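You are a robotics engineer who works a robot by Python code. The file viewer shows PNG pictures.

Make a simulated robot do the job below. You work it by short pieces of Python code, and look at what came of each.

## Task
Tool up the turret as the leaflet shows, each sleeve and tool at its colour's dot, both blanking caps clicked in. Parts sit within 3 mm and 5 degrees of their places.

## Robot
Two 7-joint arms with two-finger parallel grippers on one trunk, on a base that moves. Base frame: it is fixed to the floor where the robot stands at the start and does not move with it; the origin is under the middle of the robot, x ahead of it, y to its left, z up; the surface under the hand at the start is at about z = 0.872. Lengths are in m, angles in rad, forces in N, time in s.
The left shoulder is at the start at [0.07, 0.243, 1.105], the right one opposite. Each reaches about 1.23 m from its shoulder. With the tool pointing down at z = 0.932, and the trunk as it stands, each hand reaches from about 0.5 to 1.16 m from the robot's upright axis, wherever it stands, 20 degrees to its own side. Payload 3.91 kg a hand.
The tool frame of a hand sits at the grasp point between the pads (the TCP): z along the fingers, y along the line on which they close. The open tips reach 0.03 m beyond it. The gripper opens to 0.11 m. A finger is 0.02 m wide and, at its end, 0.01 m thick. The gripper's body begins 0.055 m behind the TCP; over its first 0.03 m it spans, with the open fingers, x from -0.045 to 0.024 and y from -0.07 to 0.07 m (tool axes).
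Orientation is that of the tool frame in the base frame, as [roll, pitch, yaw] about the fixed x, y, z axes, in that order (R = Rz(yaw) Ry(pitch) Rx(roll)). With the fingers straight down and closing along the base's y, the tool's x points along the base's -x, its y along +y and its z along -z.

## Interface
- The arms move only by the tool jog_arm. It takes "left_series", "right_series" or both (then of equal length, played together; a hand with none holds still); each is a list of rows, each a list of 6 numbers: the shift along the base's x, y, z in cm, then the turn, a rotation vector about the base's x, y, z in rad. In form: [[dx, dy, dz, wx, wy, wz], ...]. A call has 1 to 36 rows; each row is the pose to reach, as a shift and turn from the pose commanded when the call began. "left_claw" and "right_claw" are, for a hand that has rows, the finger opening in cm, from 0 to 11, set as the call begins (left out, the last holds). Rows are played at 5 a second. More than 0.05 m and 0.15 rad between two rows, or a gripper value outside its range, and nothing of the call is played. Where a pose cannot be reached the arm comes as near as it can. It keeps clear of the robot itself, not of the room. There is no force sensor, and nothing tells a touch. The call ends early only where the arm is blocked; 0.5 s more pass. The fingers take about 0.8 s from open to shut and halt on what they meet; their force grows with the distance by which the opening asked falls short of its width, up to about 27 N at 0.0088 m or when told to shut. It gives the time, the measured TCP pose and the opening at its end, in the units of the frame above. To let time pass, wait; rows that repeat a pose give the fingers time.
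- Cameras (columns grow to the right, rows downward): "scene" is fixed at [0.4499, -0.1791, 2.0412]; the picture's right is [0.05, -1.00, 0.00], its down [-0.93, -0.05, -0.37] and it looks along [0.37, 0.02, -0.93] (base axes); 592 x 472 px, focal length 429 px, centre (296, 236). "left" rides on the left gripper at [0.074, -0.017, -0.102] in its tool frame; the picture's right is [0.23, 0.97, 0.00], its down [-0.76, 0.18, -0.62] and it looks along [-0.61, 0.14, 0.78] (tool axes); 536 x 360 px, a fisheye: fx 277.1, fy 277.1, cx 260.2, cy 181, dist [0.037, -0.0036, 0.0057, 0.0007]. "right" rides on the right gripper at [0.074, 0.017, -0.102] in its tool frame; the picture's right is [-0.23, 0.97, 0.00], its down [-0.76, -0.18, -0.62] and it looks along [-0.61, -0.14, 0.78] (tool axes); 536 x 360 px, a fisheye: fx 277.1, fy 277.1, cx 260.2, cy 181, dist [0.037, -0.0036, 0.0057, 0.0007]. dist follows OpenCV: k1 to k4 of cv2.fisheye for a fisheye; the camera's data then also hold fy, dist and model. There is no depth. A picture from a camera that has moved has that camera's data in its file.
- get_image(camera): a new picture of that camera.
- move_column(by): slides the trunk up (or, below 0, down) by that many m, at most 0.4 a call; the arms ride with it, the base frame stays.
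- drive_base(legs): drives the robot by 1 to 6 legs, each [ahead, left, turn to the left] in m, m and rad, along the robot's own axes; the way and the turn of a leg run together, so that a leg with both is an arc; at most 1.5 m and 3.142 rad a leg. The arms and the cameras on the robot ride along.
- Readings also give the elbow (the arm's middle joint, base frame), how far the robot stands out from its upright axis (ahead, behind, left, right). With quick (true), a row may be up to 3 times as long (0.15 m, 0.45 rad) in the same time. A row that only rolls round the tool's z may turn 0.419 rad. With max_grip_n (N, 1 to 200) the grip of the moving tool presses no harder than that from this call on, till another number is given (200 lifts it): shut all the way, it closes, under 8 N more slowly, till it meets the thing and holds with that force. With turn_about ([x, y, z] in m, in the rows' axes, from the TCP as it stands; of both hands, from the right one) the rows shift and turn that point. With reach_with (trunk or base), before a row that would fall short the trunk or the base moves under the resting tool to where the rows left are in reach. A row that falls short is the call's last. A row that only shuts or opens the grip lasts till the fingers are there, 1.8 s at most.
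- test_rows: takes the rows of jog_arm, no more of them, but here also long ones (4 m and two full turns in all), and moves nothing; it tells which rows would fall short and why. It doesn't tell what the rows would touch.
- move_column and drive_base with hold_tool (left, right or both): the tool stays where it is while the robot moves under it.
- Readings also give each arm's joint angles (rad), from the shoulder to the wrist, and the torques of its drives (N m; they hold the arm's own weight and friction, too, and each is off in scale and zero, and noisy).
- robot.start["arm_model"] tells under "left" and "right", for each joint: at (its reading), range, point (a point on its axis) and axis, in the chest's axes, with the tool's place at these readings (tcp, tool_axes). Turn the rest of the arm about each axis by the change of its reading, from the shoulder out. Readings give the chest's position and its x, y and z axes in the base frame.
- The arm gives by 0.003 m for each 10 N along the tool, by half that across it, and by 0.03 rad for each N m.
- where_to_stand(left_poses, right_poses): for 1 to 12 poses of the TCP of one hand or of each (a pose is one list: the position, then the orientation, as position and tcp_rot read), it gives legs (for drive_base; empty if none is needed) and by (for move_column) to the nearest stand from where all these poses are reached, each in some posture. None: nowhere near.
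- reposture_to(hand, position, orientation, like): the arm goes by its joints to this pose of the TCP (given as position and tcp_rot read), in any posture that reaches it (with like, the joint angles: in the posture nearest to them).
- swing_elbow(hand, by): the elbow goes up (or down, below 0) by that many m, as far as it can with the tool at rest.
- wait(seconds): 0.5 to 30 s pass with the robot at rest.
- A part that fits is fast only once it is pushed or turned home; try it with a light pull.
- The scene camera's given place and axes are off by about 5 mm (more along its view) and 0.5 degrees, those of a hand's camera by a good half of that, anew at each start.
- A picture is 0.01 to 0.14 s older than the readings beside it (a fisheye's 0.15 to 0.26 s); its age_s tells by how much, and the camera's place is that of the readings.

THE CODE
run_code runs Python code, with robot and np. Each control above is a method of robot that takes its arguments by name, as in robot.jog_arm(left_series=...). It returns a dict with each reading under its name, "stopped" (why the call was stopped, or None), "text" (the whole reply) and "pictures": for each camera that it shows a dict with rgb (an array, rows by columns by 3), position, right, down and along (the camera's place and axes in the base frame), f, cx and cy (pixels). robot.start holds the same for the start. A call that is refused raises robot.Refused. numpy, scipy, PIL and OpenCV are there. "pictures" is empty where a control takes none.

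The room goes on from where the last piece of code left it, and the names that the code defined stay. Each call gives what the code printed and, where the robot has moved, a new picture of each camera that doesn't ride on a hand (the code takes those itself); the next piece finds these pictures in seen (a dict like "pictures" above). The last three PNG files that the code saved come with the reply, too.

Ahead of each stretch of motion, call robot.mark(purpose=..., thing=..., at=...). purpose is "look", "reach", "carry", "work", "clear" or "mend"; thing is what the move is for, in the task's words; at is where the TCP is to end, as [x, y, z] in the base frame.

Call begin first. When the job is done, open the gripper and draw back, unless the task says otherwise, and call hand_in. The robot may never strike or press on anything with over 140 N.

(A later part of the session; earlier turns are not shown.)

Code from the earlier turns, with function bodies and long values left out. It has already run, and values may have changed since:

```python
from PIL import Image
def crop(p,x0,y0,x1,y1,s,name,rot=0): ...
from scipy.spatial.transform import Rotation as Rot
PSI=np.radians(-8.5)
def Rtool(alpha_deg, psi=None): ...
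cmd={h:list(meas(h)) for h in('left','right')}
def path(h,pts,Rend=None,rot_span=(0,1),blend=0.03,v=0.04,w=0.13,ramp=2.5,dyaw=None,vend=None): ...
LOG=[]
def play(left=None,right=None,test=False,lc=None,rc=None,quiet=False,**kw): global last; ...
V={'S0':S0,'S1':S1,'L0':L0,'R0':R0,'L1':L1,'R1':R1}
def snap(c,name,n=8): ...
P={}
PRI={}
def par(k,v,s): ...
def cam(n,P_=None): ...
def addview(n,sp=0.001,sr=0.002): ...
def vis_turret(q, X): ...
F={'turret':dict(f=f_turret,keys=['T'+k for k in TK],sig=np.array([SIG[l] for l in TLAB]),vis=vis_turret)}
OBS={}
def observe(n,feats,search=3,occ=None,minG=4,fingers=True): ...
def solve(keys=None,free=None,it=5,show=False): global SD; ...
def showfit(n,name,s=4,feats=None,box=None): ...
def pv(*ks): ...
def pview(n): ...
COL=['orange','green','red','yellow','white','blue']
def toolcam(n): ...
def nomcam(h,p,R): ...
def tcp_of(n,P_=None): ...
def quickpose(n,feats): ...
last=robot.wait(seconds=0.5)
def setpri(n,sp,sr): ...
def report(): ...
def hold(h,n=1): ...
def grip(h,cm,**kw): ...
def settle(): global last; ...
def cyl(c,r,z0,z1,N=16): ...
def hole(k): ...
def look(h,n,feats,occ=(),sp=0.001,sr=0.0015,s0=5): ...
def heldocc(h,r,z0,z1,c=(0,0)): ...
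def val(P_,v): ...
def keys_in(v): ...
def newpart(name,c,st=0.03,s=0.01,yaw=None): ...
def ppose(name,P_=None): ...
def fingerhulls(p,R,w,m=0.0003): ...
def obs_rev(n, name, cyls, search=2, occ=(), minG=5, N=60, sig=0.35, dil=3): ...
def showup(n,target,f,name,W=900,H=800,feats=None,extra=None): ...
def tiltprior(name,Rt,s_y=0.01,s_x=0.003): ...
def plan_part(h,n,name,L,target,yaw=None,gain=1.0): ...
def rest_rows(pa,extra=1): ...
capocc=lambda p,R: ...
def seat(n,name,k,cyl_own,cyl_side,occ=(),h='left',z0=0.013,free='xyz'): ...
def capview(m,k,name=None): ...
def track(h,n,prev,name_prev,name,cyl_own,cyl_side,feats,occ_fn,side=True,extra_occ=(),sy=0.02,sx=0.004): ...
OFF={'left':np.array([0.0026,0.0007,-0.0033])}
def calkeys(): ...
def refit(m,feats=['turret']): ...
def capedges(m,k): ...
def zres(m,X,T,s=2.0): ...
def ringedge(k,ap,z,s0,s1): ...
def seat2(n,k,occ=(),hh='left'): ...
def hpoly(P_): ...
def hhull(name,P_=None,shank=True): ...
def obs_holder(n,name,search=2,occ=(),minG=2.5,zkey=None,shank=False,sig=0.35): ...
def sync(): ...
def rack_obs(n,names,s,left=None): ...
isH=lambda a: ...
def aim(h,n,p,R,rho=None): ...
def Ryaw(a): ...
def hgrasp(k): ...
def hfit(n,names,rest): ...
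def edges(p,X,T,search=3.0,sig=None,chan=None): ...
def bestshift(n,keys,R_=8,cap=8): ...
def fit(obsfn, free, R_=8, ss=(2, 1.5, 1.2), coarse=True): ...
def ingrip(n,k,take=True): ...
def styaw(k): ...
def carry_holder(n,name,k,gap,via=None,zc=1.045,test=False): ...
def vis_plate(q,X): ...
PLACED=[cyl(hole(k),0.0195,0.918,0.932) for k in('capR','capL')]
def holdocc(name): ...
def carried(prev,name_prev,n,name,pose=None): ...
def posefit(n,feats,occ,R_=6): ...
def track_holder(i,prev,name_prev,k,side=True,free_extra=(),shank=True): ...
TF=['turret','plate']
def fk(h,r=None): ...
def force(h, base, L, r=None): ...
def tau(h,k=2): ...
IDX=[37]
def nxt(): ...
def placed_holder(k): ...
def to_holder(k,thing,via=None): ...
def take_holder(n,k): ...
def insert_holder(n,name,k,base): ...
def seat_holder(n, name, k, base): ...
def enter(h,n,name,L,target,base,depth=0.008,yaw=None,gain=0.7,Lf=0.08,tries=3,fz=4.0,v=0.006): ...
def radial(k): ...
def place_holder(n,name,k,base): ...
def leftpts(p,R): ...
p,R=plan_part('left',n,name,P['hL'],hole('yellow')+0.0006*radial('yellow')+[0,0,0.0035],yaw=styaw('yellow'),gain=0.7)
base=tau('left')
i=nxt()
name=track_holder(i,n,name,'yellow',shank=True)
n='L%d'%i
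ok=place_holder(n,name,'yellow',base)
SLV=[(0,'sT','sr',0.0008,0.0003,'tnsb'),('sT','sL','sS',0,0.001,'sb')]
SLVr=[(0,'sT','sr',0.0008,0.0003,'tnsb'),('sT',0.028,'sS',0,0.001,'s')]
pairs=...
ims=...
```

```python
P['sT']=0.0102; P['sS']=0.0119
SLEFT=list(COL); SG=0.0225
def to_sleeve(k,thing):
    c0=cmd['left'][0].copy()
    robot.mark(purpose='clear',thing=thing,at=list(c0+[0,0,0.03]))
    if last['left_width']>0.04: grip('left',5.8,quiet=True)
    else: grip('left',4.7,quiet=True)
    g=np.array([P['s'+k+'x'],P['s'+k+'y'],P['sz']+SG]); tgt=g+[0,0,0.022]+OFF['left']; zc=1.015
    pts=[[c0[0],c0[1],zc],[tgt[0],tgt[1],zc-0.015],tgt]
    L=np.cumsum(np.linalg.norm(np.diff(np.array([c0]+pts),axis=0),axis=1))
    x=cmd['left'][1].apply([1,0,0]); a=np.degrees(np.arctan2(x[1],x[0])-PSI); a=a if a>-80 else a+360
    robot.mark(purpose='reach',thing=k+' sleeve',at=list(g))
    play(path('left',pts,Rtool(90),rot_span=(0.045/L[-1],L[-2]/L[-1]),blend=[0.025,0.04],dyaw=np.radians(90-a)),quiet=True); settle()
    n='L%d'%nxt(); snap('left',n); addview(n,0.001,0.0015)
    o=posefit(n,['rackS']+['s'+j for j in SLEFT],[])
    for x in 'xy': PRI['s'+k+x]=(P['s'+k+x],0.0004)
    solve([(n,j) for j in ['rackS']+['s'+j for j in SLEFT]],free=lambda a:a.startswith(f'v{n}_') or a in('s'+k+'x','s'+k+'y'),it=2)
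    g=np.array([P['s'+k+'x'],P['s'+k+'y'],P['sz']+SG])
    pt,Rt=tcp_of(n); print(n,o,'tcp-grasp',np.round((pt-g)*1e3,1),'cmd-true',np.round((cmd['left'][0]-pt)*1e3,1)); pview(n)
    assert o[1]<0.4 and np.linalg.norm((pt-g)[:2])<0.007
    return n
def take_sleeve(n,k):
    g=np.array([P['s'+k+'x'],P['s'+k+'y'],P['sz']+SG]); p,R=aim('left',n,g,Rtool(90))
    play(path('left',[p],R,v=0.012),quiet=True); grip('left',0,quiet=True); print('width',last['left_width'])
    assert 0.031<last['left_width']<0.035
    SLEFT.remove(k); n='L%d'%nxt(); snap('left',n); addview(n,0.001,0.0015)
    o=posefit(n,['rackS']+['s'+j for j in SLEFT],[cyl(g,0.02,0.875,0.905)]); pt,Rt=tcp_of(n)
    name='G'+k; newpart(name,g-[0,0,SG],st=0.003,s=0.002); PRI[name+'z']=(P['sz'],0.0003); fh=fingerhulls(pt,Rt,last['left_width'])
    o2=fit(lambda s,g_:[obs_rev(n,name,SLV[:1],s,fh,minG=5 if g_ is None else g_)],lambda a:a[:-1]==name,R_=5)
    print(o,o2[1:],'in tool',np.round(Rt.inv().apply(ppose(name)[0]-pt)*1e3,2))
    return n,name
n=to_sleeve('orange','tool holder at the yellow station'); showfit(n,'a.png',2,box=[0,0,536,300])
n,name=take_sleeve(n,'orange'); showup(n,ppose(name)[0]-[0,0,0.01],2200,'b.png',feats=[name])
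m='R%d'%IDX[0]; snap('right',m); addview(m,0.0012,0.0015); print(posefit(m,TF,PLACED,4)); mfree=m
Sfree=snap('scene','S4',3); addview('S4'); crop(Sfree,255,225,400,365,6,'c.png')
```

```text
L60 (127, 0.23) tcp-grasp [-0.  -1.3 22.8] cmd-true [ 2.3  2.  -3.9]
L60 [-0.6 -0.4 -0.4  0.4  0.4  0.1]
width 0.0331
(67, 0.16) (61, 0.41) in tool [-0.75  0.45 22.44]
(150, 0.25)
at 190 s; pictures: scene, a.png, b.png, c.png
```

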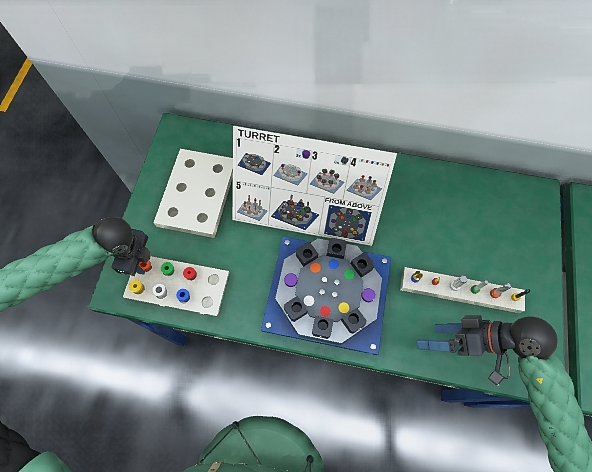

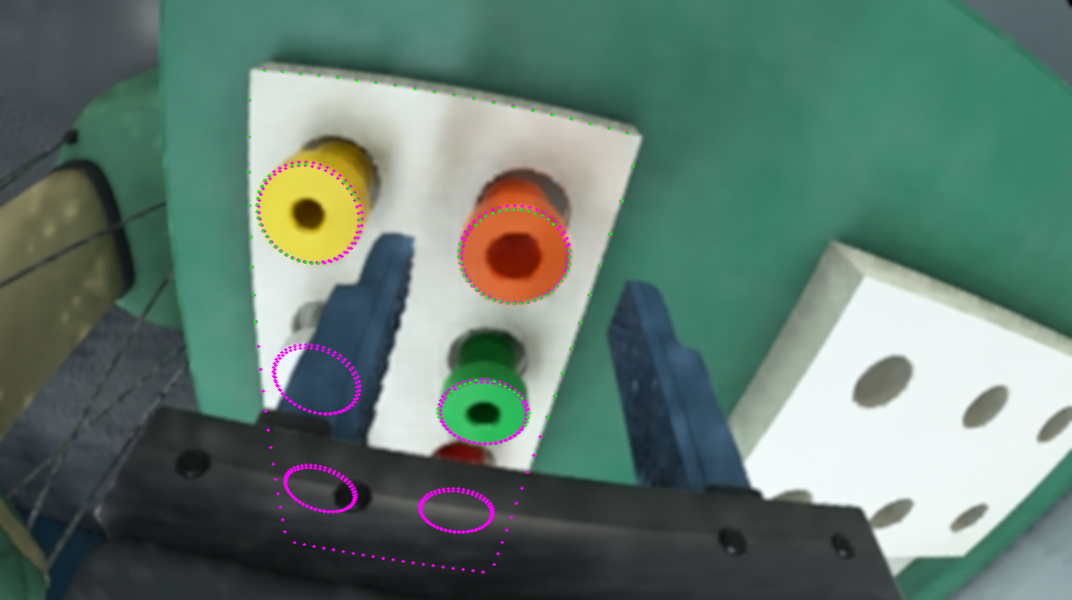

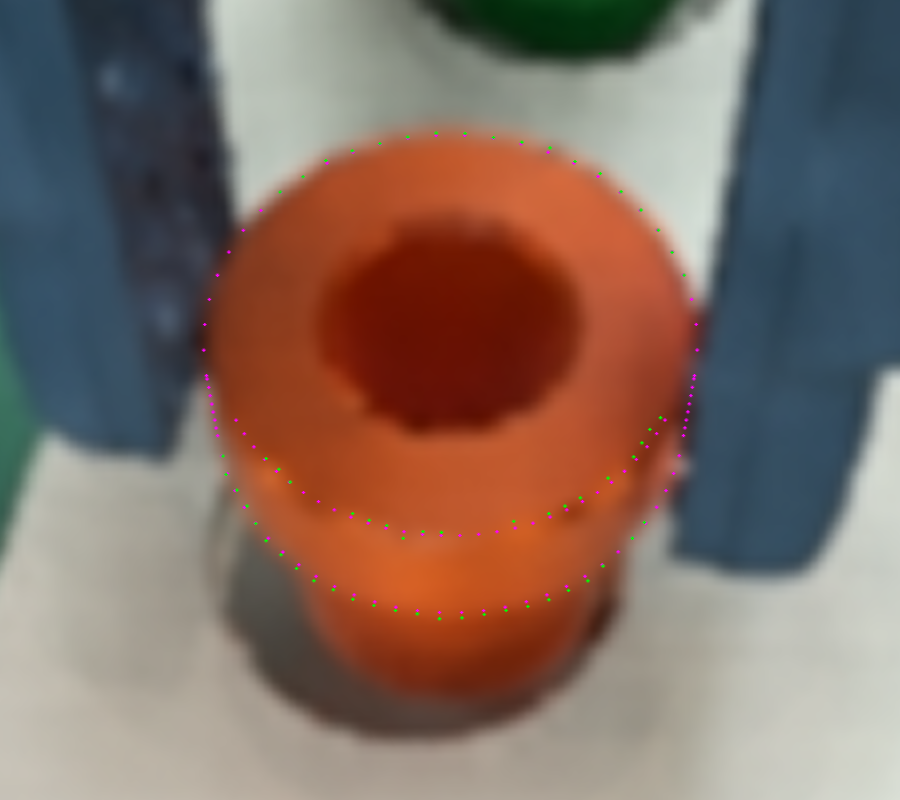

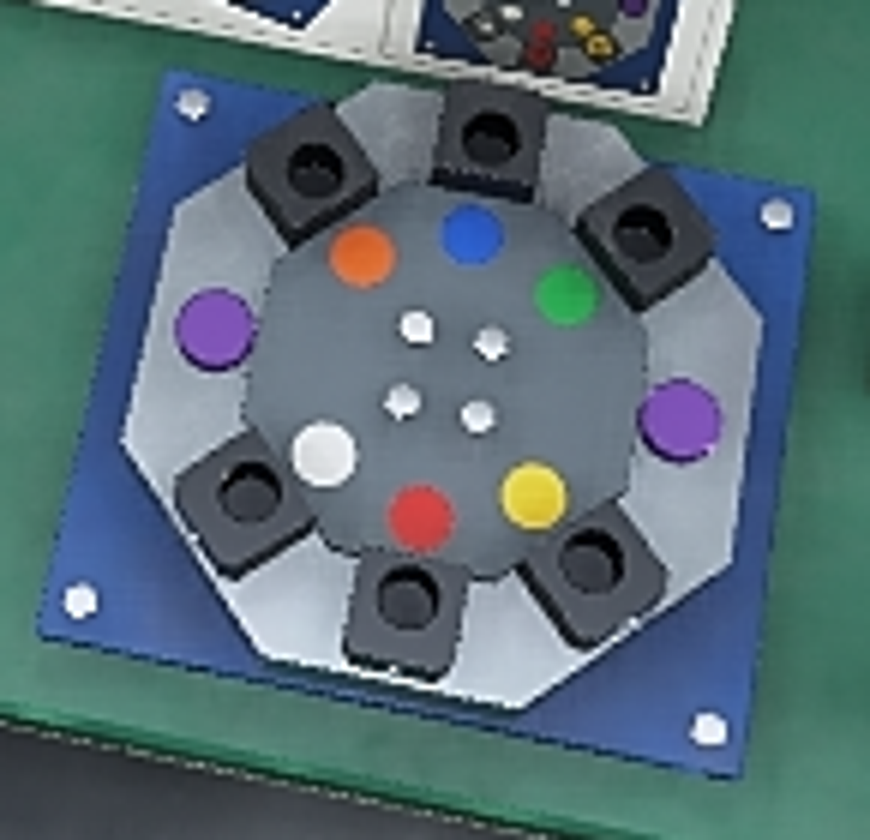

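```python
HS=['orange','blue','green','white','red','yellow']; PARTS={}  # parts standing in the holders: station -> list of hulls
def htop(k): return np.array([P['S'+k+'x'],P['S'+k+'y'],P['Tzr']+P['hH']])
def filt(key,fn):
    i,e,nr=OBS[key]; X=F[key[1]]['f'](P)[0][i]; ok=fn(X); OBS[key]=(i[ok],e[ok],nr[ok])
def obs_placed(n,s,g,occ,maxd=0.6):
    q=cam(n); ks=[]; d={k:np.linalg.norm((htop(k)-q['position'])[:2]) for k in HS}
    fh=fingerhulls(*tcp_of(n),V[n].get('w',0.11),0.001) if V[n]['cam']!='scene' else []
    for k in HS:
        if np.linalg.norm(htop(k)-q['position'])>maxd: continue
        o=list(occ)+fh+[hhull('S'+j) for j in HS if d[j]<d[k]]+sum(PARTS.values(),[])+[PLACED[j] for j in(0,1) if np.linalg.norm((PLACED[j].mean(0)-q['position'])[:2])<d[k]]
        key=obs_holder(n,'S'+k,s,o,minG=2.5 if g is None else g,sig=0.45); filt(key,lambda X:vis_turret(q,X)); ks.append(key)
    return ks
def posefit2(n,occ,R_=6,feats=None):
    feats=feats or TF; V[n]['occ']=list(occ)+PLACED+sum(PARTS.values(),[])
    def ob(s,g):
        observe(n,feats,s,minG=4 if g is None else g); return [(n,k) for k in feats]+obs_placed(n,s,g,occ)
    o=fit(ob,lambda a:a.startswith(f'v{n}_'),R_); V[n]['keys']=o[0]; return o[1:]
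def revocc(name,cyls,m=0.001):
    c,R=ppose(name); return [c+R.apply(cyl([0,0],val(P,cy[2])+m,-val(P,cy[0]),-val(P,cy[1]))) for cy in cyls]
def track_rev(h,prev,name_prev,target,L,cyl_own,cyl_side,free_extra=(),side=True,sy=0.012,ss=(2.5,2,1.5,1.2),own_occ=(),zs=0.0012):
    i=nxt(); o='right' if h=='left' else 'left'; n=h[0].upper()+str(i); m=o[0].upper()+str(i); name='J%d'%i
    snap(h,n); addview(n,0.001,0.0015); carried(prev,name_prev,n,name)
    o1=posefit2(n,revocc(name,cyl_own)); carried(prev,name_prev,n,name)
    pt,Rt=tcp_of(n); fh=fingerhulls(pt,Rt,last[h+'_width']); o2=None
    zr=(Rt.inv()*ppose(name)[1]).apply([0,0,1]); tiltprior(name,Rt*Rot.from_rotvec([0,np.arctan2(-zr[0],-zr[2]),0]),sy,0.004); PRI[name+'z']=(P[name+'z'],zs)
    if side:
        snap(o,m); addview(m,0.0012,0.0015); o2=posefit2(m,revocc(name,cyl_own)+fh+[cyl(pt,0.08,pt[2]+0.05,1.3)],4)
        q=cam(m); so=fh+fingerhulls(*tcp_of(m),last[o+'_width'],0.001)+sum([v for k_,v in PARTS.items() if np.linalg.norm((htop(k_)-q['position'])[:2])<np.linalg.norm((target-q['position'])[:2])-0.02],[])
    def ob(s,g):
        ks=[obs_rev(n,name,cyl_own,s,fh+list(own_occ))]+([obs_rev(m,name,cyl_side,s,so)] if side else [])
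        for key in ks: filt(key,lambda X:X[:,2]>target[2]+0.0007)
        return ks
    o3=fit(ob,lambda a:a[:-1]==name or a in free_extra,coarse=False,ss=ss)
    c,R=ppose(name); print(n,o1,o2,o3[1:],'cmd-true',np.round((cmd[h][0]-pt)*1e3,1),'in tool',np.round(Rt.inv().apply(c-pt)*1e3,2))
    print('   top',np.round((c-target)*1e3,2),'foot',np.round((c+R.apply([0,0,-val(P,L)])-target)*1e3,2),'tilt',np.round([P[name+'a']*1e3,P[name+'b']*1e3],1))
    return n,name
def carry_sleeve(n,name,k,gap=0.007):
    pt,Rt=tcp_of(n); rel=Rt.inv().apply(ppose(name)[0]-pt); Rg=Rtool(90)
    tgt=htop(k)+[0,0,P['sL']+gap]-Rg.apply(rel)+OFF['left']; c0=cmd['left'][0].copy(); zc=1.04
    robot.mark(purpose='carry',thing=k+' sleeve',at=list(htop(k)+[0,0,0.033]))
    play(path('left',[[c0[0],c0[1],zc-0.01],[tgt[0],tgt[1],zc+0.002],tgt],Rg,blend=[0.05,0.02]),quiet=True); settle()
SLVs=[(0,'sT','sr',0.0008,0.0003,'nsb'),('sT','sL','sS',0,0.001,'sb')]
carry_sleeve(n,name,'orange',0.010); base=tau('left')
n,name=track_rev('left',n,name,htop('orange'),'sL',SLV,SLVs,free_extra=('sL','sS'))
pv('sL','sS')
showfit(n,'a.png',2,box=[0,0,536,300]); showup('R'+n[1:],htop('orange')+[0,0,0.02],4500,'b.png',feats=['J','S']); showup(n,htop('orange')+[0,0,0.02],2000,'c.png',feats=['J','S']);
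```

```text
L62 (534, 0.2) (887, 0.27) (187, 0.2) cmd-true [ 4.7 -0.1 -2.1] in tool [-0.2   0.56 21.28]
   top [-1.91  1.56 46.12] foot [-1.94  1.59  8.37] tilt [0.7 0.7]
sL=37.74(0.37)  sS=12.09(0.13)
at 194 s; pictures: scene, a.png, b.png, c.png
```

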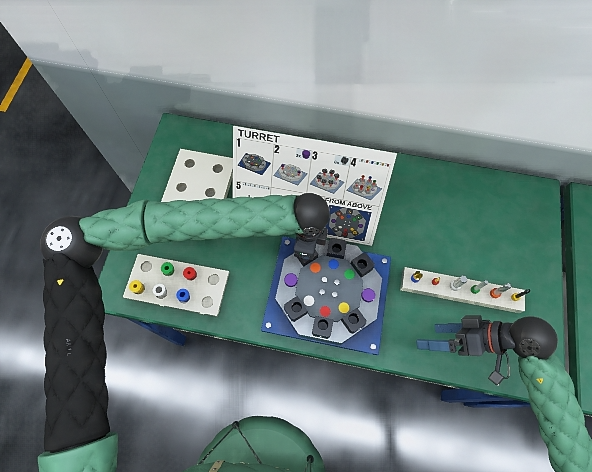

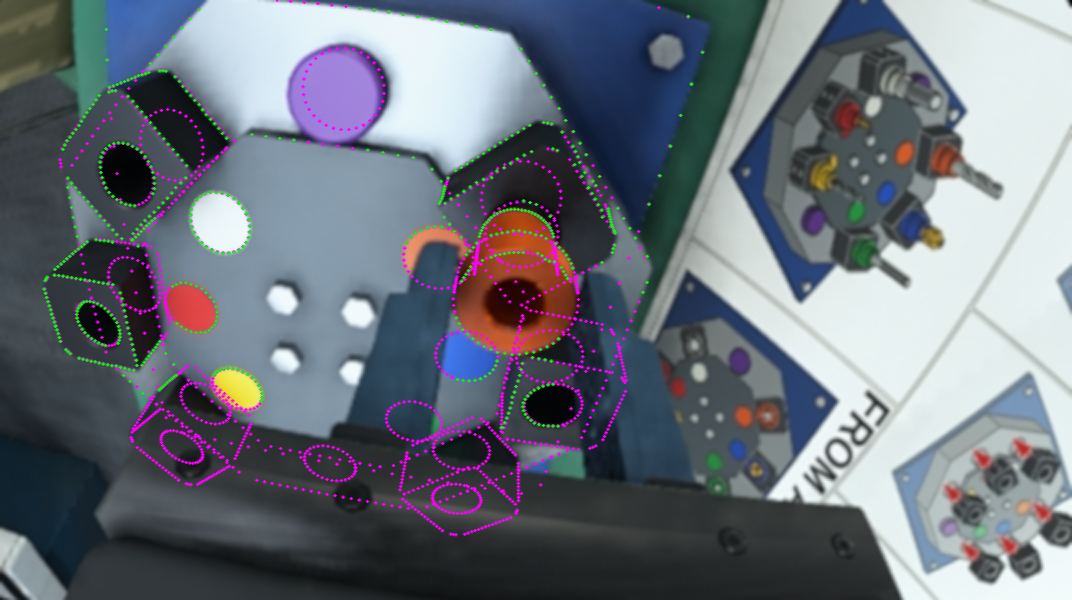

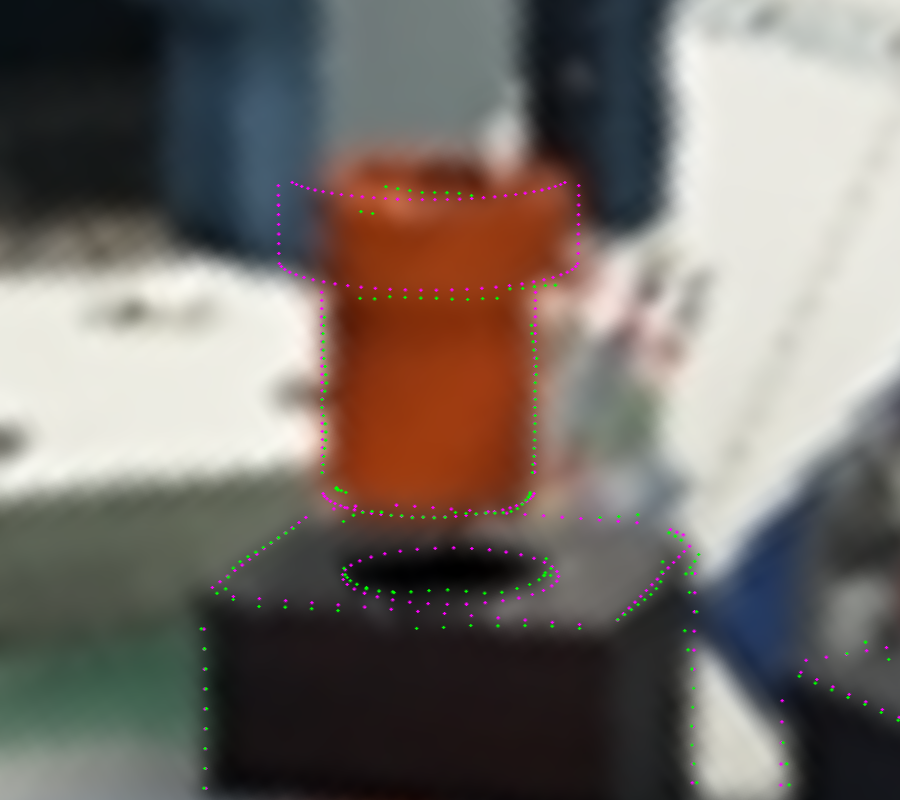

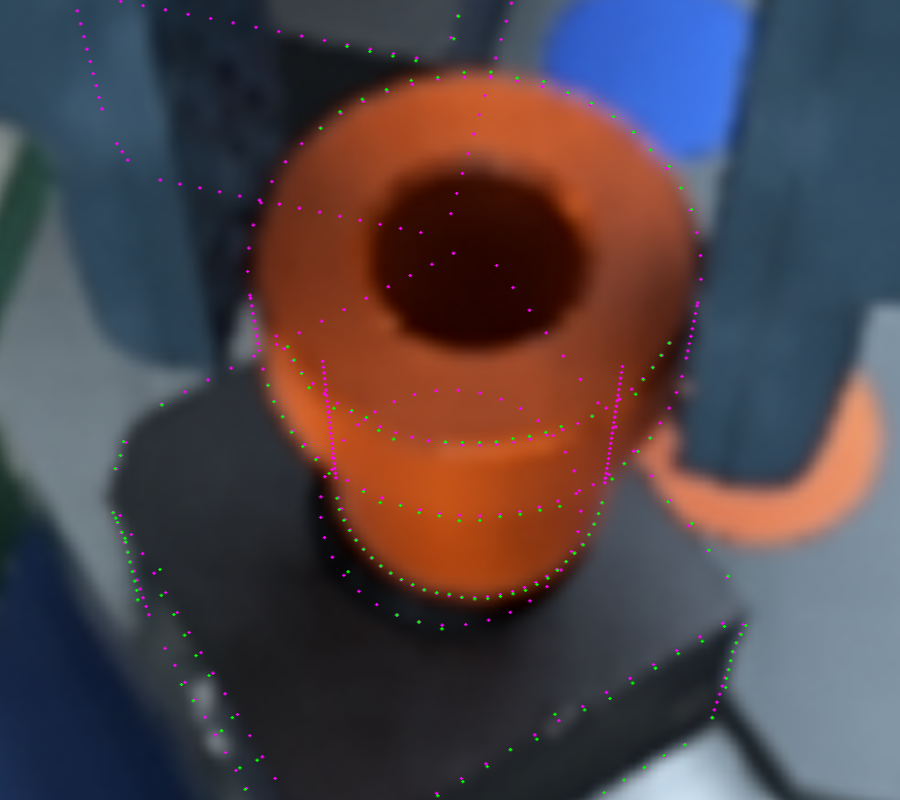

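```python
P['sL']=0.0375; P['sS']=0.012
def seat_sleeve(n,name,k,base):
    pt,Rt=tcp_of(n); relz=Rt.inv().apply(ppose(name)[0]-pt)[2]
    zt=htop(k)[2]+P['sT']+relz+OFF['left'][2]-0.0012; c0=cmd['left'][0].copy()
    f=force('left',base,0.05); d=np.clip(f[:2]*0.0002,-0.0012,0.0012)
    play(path('left',[[c0[0]+d[0],c0[1]+d[1],c0[2]-0.005],[c0[0]+d[0],c0[1]+d[1],zt]],None,v=0.007,blend=0.003),quiet=True); settle()
    print('seat: force',np.round(force('left',base,0.035),1))
    n2,nm=track_rev('left',n,name,htop(k),'sL',SLV[:1],SLVs[:1],zs=0.0006)
    showup('R'+n2[1:],htop(k)+[0,0,0.005],3500,'b.png',feats=['J'],H=500)
    return abs(P[nm+'z']-htop(k)[2]-P['sT'])<0.0012
def place_sleeve(n,name,k,base):
    if not enter('left',n,name,P['sL'],htop(k)+[0,0.0003,0],base,depth=0.007,gain=0.5,Lf=0.06): return False
    ok=seat_sleeve(n,name,k,base)
    if ok: PARTS[k]=[cyl(htop(k),0.018,htop(k)[2],htop(k)[2]+0.0108)]
    return ok
print(place_sleeve(n,name,'orange',base))
```

```text
enter: force [ 0.7  0.8 -0.5] z lag -0.0
seat: force [-0.3  0.2  5.6]
L63 (442, 0.29) (818, 0.26) (71, 0.33) cmd-true [ 3.1  0.9 -5.6] in tool [ 0.38  0.27 20.52]
   top [-0.24  0.94 12.28] foot [ -0.26   0.7  -25.22] tilt [-6.5  0.4]
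False
at 198 s; pictures: scene, b.png
```

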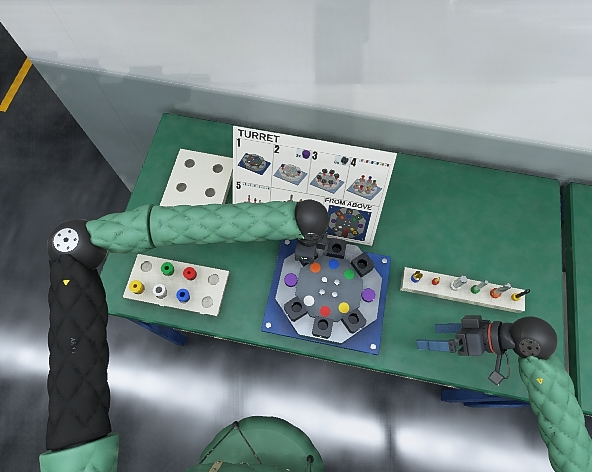

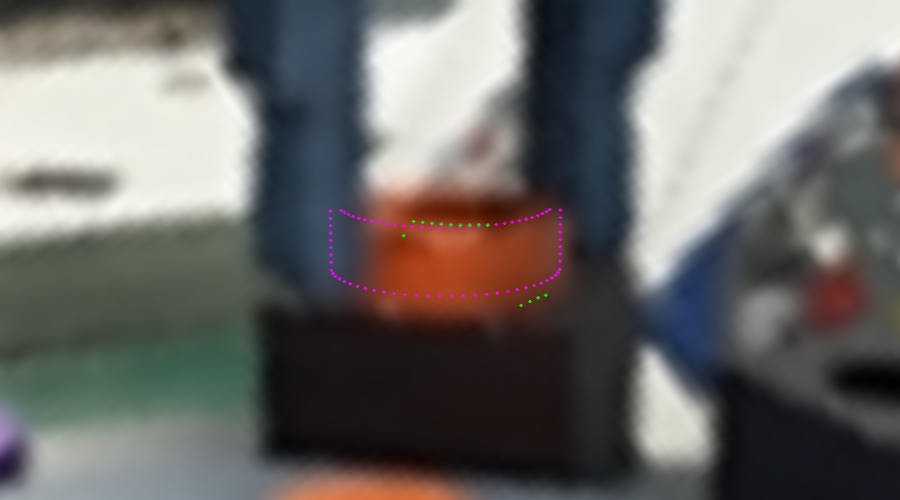

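```python
print('top above holder',(tcp_of('L63')[0][2]-0.02244-htop('orange')[2])*1e3)
def mark_sleeve(k): PARTS[k]=[cyl(htop(k),0.018,htop(k)[2],htop(k)[2]+0.0108)]
mark_sleeve('orange')
SLVs=[(0,'sT','sr',0.0008,0.0003,'sb'),('sT','sL','sS',0,0.001,'sb')]
def seat_sleeve(n,name,k,base):
    pt,Rt=tcp_of(n); relz=Rt.inv().apply(ppose(name)[0]-pt)[2]
    zt=htop(k)[2]+P['sT']+relz+OFF['left'][2]-0.0010; c0=cmd['left'][0].copy()
    f=force('left',base,0.05); d=np.clip(f[:2]*0.0002,-0.0012,0.0012)
    play(path('left',[[c0[0]+d[0],c0[1]+d[1],c0[2]-0.005],[c0[0]+d[0],c0[1]+d[1],zt]],None,v=0.007,blend=0.003),quiet=True); settle()
    print('seat: force',np.round(force('left',base,0.035),1))
    n2,nm=track_rev('left',n,name,htop(k),'sL',SLV[:1],[(0,'sT','sr',0.0008,0.0003,'s')],zs=0.0002)
    showup('R'+n2[1:],htop(k)+[0,0,0.005],3500,'c.png',feats=['J'],H=500)
    return abs(P[nm+'z']-htop(k)[2]-P['sT'])<0.0012
def fetch_sleeve(k,prev):
    n=to_sleeve(k,prev+' sleeve'); n,name=take_sleeve(n,k)
    carry_sleeve(n,name,k); base=tau('left')
    n,name=track_rev('left',n,name,htop(k),'sL',SLV,SLVs,zs=0.0003)
    showup('R'+n[1:],htop(k)+[0,0,0.02],4000,'b.png',feats=['J','S'],H=700); showup(n,htop(k)+[0,0,0.02],1800,'a.png',feats=['J','S'],H=700)
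    return n,name,base
n,name,base=fetch_sleeve('blue','orange')
```

```text
top above holder 10.357494514712462
L64 (135, 0.19) tcp-grasp [-1.6  0.  23. ] cmd-true [ 4.3  1.  -4.1]
L64 [ 0.5  0.3 -0.4  0.6 -0.   1.6]
width 0.0335
(107, 0.27) (63, 0.24) in tool [-0.38  0.48 22.38]
L66 (504, 0.22) (805, 0.26) (162, 0.3) cmd-true [ 2.8 -1.  -2.9] in tool [-0.38  0.64 22.25]
   top [-0.05  1.87 44.4 ] foot [-0.09  2.26  6.9 ] tilt [10.2  1.1]
at 209 s; pictures: scene, b.png, a.png
```

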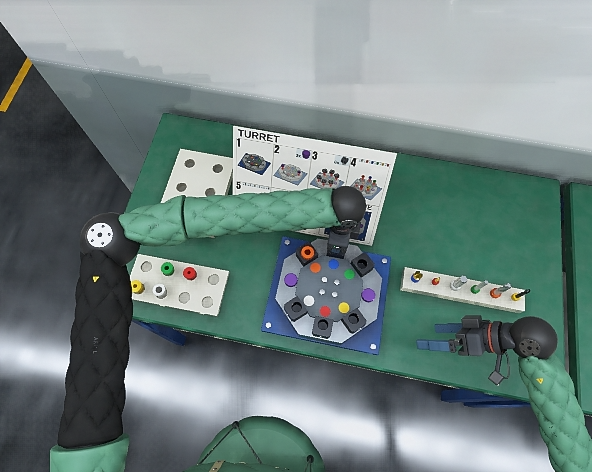

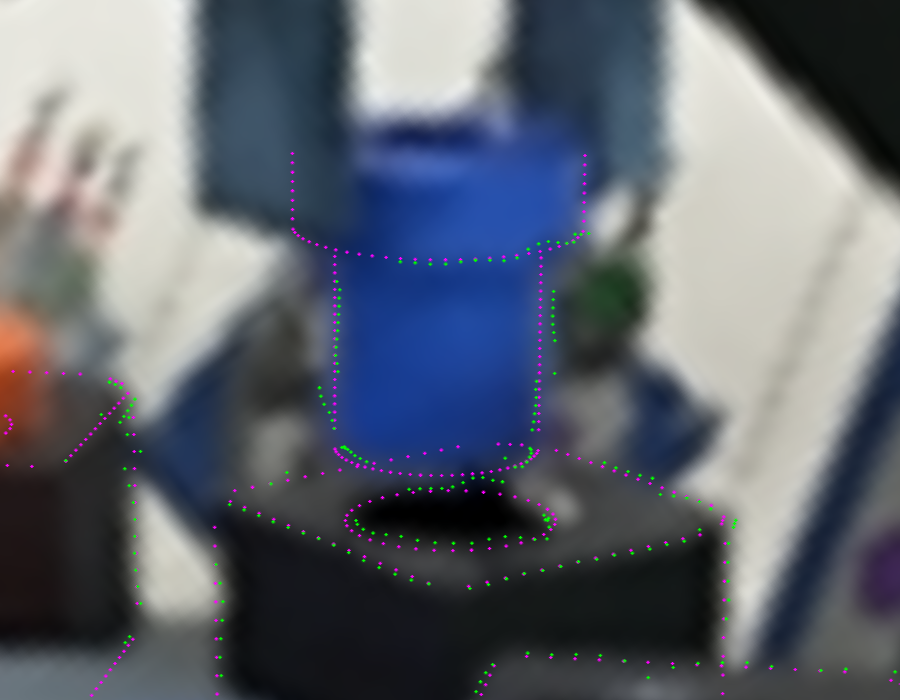

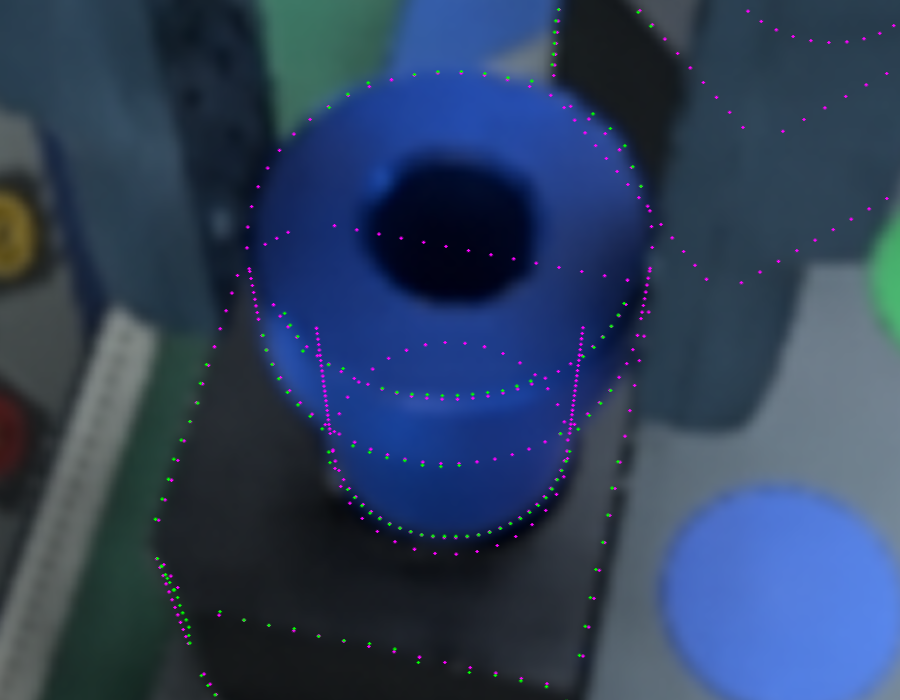

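```python
ok=place_sleeve(n,name,'blue',base); print(ok)
if ok: n,name,base=fetch_sleeve('green','blue')
```

```text
enter: force [ 0.1 -2.2 -1.7] z lag -0.2
seat: force [1.7 2.7 2.4]
L67 (349, 0.2) (757, 0.25) (47, 0.6) cmd-true [ 2.9  0.4 -4.7] in tool [-0.07  0.08 22.16]
   top [-0.68  0.2  10.87] foot [ -0.59  -0.24 -26.63] tilt [-11.8  -2.5]
True
L68 (130, 0.16) tcp-grasp [ 0.3 -0.8 24.7] cmd-true [ 2.2  1.8 -5.8]
L68 [-0.3 -0.3  0.2 -0.3  0.5  0.4]
width 0.0334
(59, 0.15) (68, 0.38) in tool [ 0.83  0.48 22.88]
L70 (383, 0.25) (711, 0.26) (168, 0.29) cmd-true [ 4.8  0.4 -4. ] in tool [ 1.06  0.53 22.25]
   top [-2.17  0.75 46.  ] foot [-2.25  1.27  8.51] tilt [13.7  1.9]
at 224 s; pictures: scene, c.png, b.png, a.png
```

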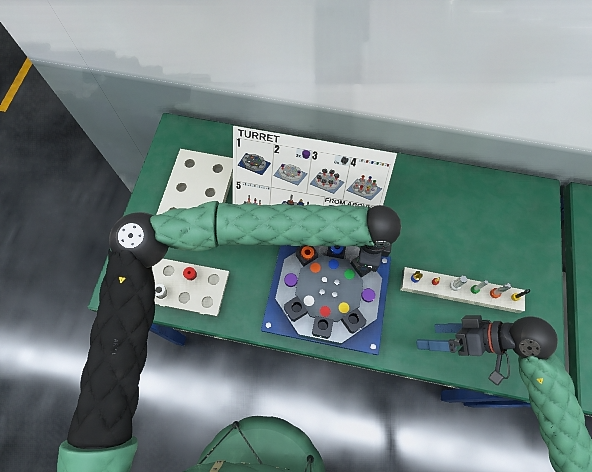

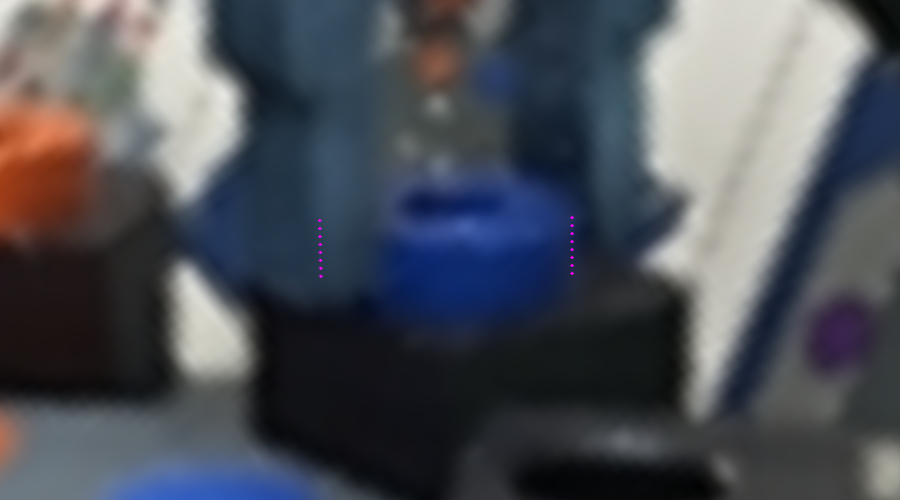

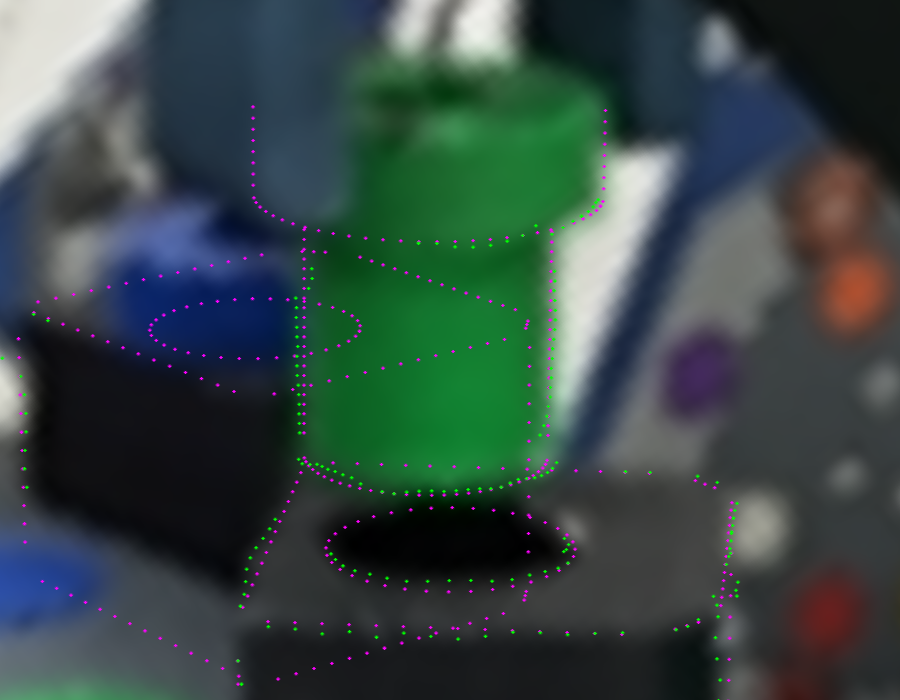

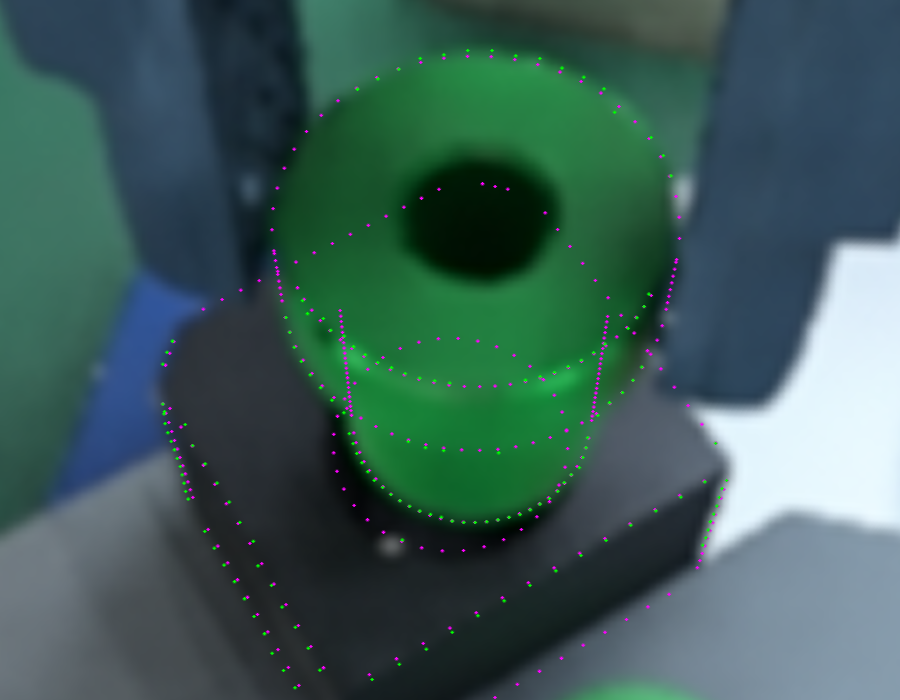

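```python
ok=place_sleeve(n,name,'green',base); print(ok)
if ok: n,name,base=fetch_sleeve('white','green')
```

```text
enter: force [-0.3  0.8 -0.3] z lag 0.6
seat: force [0.1 0.6 4.9]
L71 (325, 0.23) (676, 0.24) (51, 0.41) cmd-true [ 2.9  0.4 -5.1] in tool [ 1.39  0.29 22.07]
   top [-0.2   1.02 11.34] foot [ -0.18   0.78 -26.16] tilt [-6.2 -0.7]
True
L72 (87, 0.27) tcp-grasp [ 1.3 -1.  21.8] cmd-true [ 1.1  1.8 -2.9]
L72 [-0.7  0.1 -0.2  0.  -0.3  0.7]
width 0.0333
(54, 0.18) (66, 0.35) in tool [-0.1   0.45 22.78]
L74 (406, 0.18) (652, 0.25) (161, 0.25) cmd-true [ 4.5  2.5 -4. ] in tool [ 0.01  0.3  22.42]
   top [-2.16 -1.39 45.78] foot [-2.4  -1.09  8.29] tilt [8.  6.4]
at 239 s; pictures: scene, c.png, b.png, a.png
```

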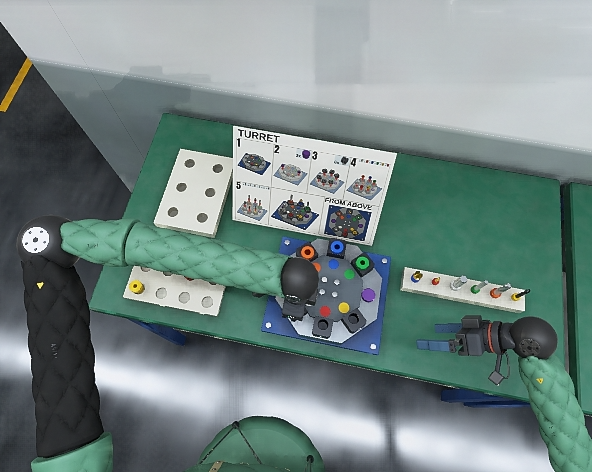

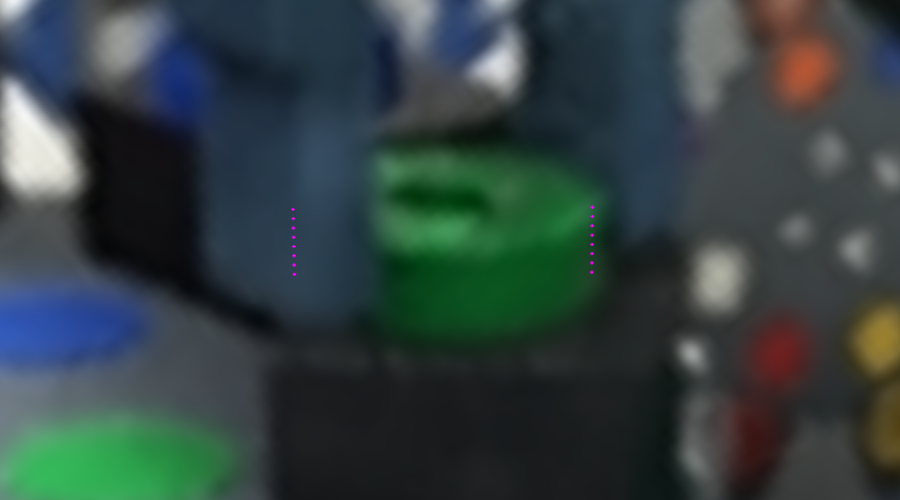

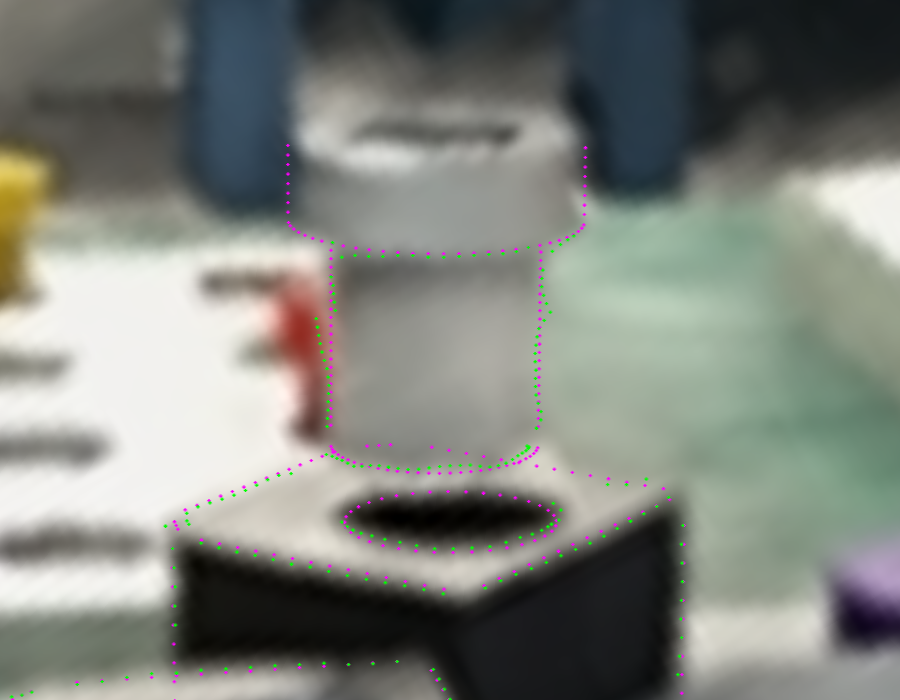

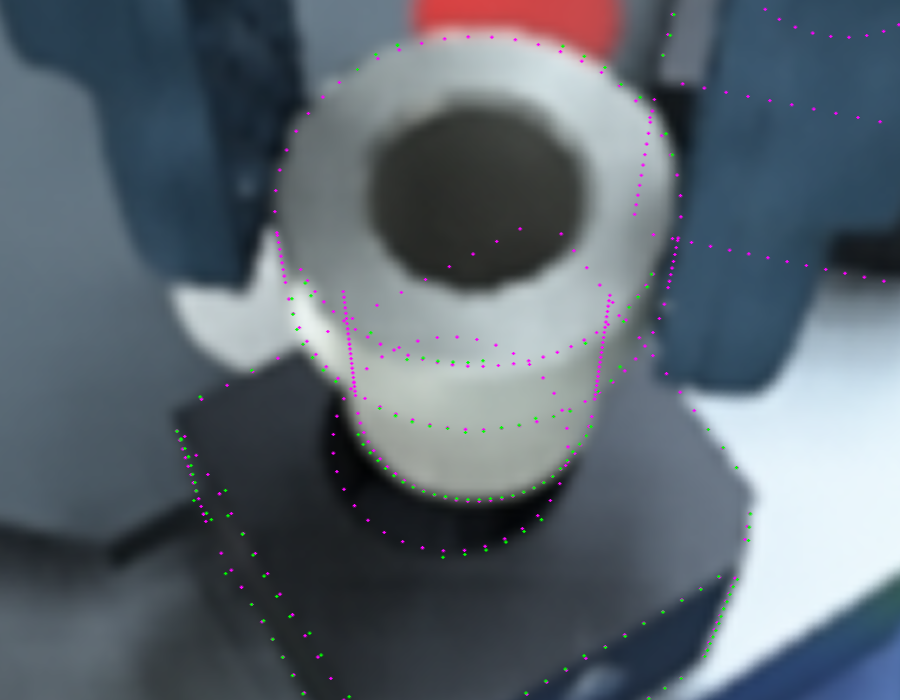

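```python
_seat0=seat_sleeve
def seat_sleeve(n,name,k,base):
    _seat0(n,name,k,base)
    g=[v for v in V if v[0]=='L' and v[1:].isdigit() and int(v[1:])==int(n[1:])-1][0]
    relz=tcp_of(g)[0][2]-P['sz']; top=(tcp_of('L%d'%IDX[0])[0][2]-relz-htop(k)[2])*1e3; print('   collar top above holder, by the grip height:',round(top,2))
    return abs(top-10.3)<1.2
ok=place_sleeve(n,name,'white',base); print(ok)
if ok: n,name,base=fetch_sleeve('red','white')
```

```text
enter: force [-1.5  1.  -2.4] z lag -0.9
seat: force [ 0.1 -0.6  0.7]
L75 (321, 0.2) (597, 0.23) (35, 0.2) cmd-true [ 2.5  1.2 -4.4] in tool [-0.58  0.54 22.4 ]
   top [ 0.3  -0.46 10.54] foot [  0.21  -0.69 -26.96] tilt [-6.   2.5]
   collar top above holder, by the grip height: 9.94
True
L76 (56, 0.08) tcp-grasp [ 0.1  1.9 21.5] cmd-true [ 2.6 -0.8 -2.6]
L76 [-0.4  1.3 -0.2  0.5  0.2  0. ]
width 0.0332
(18, 0.08) (56, 0.46) in tool [-0.04  0.52 22.69]
L78 (522, 0.24) (549, 0.24) (160, 0.25) cmd-true [ 2.1  1.8 -4.2] in tool [ 0.27  0.3  22.15]
   top [ 0.37 -0.55 46.11] foot [ 0.28 -0.16  8.62] tilt [10.6  2.4]
at 252 s; pictures: scene, c.png, b.png, a.png
```

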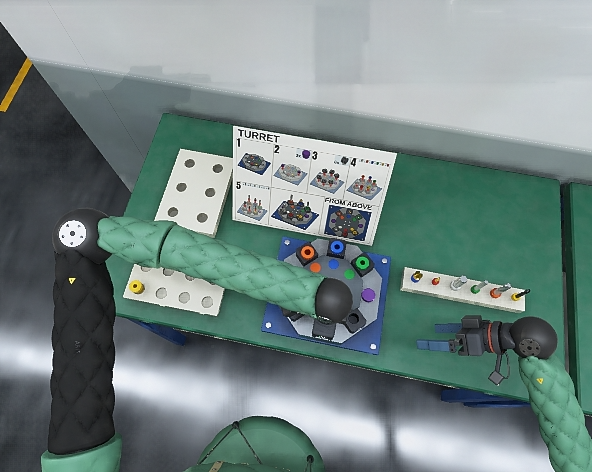

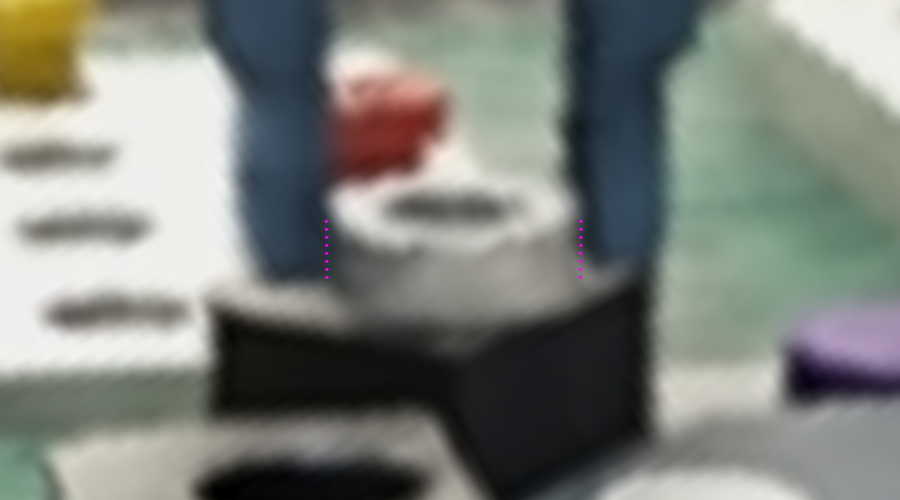

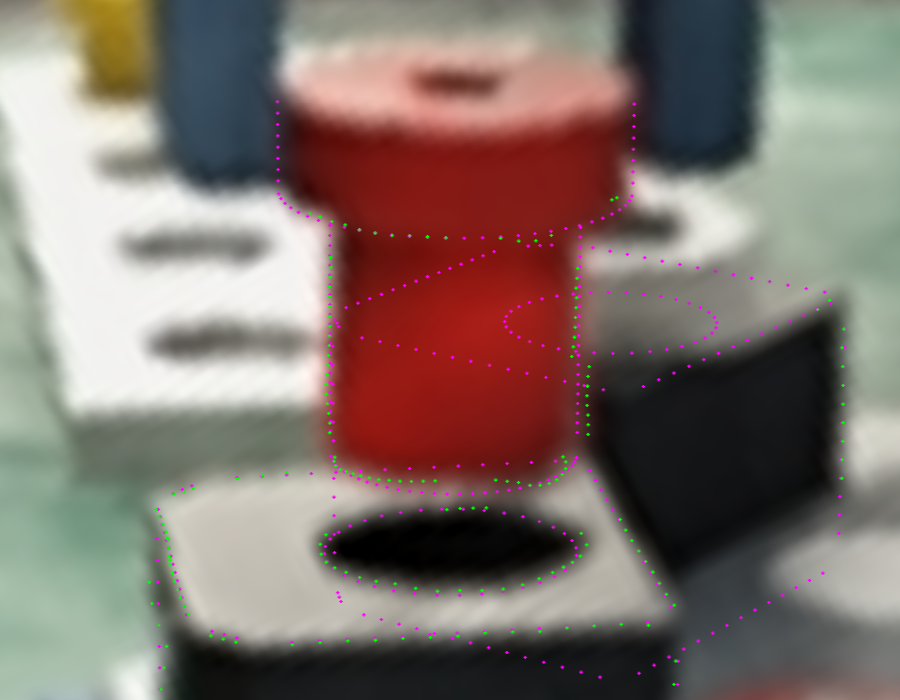

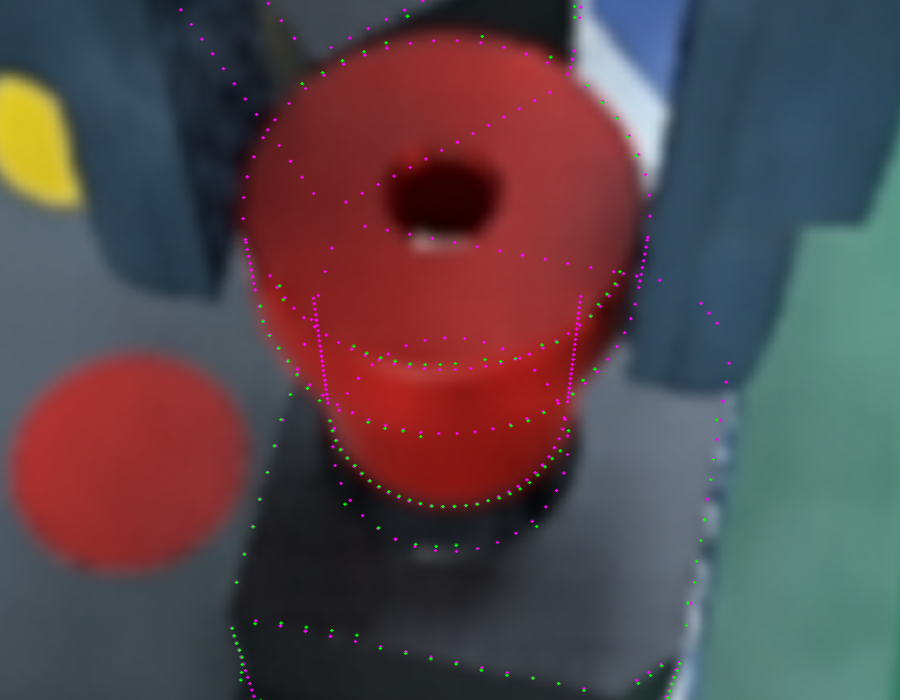

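```python
ok=place_sleeve(n,name,'red',base); print(ok)
if ok: n,name,base=fetch_sleeve('yellow','red')
```

```text
enter: force [ 3.5 -1.3  0.4] z lag 0.7
seat: force [0.2 1.6 4.7]
L79 (405, 0.24) (498, 0.26) (59, 0.35) cmd-true [ 3.3  1.  -4.8] in tool [ 0.6   0.34 21.98]
   top [ 0.1   0.11 11.11] foot [  0.31  -0.48 -26.39] tilt [-15.5  -5.6]
   collar top above holder, by the grip height: 10.11
True
L80 (67, 0.13) tcp-grasp [-0.7  0.  21.8] cmd-true [ 3.2  0.6 -2.9]
L80 [ 0.5  0.7  0.7  0.1 -0.4 -0.2]
width 0.0333
(28, 0.05) (62, 0.35) in tool [-1.25  0.49 22.01]
L82 (388, 0.2) (474, 0.25) (173, 0.3) cmd-true [ 2.8 -0.6 -5. ] in tool [-1.27  0.48 21.91]
   top [-0.32  1.48 46.54] foot [-0.36  2.04  9.04] tilt [14.9  1.3]
at 268 s; pictures: scene, c.png, b.png, a.png
```

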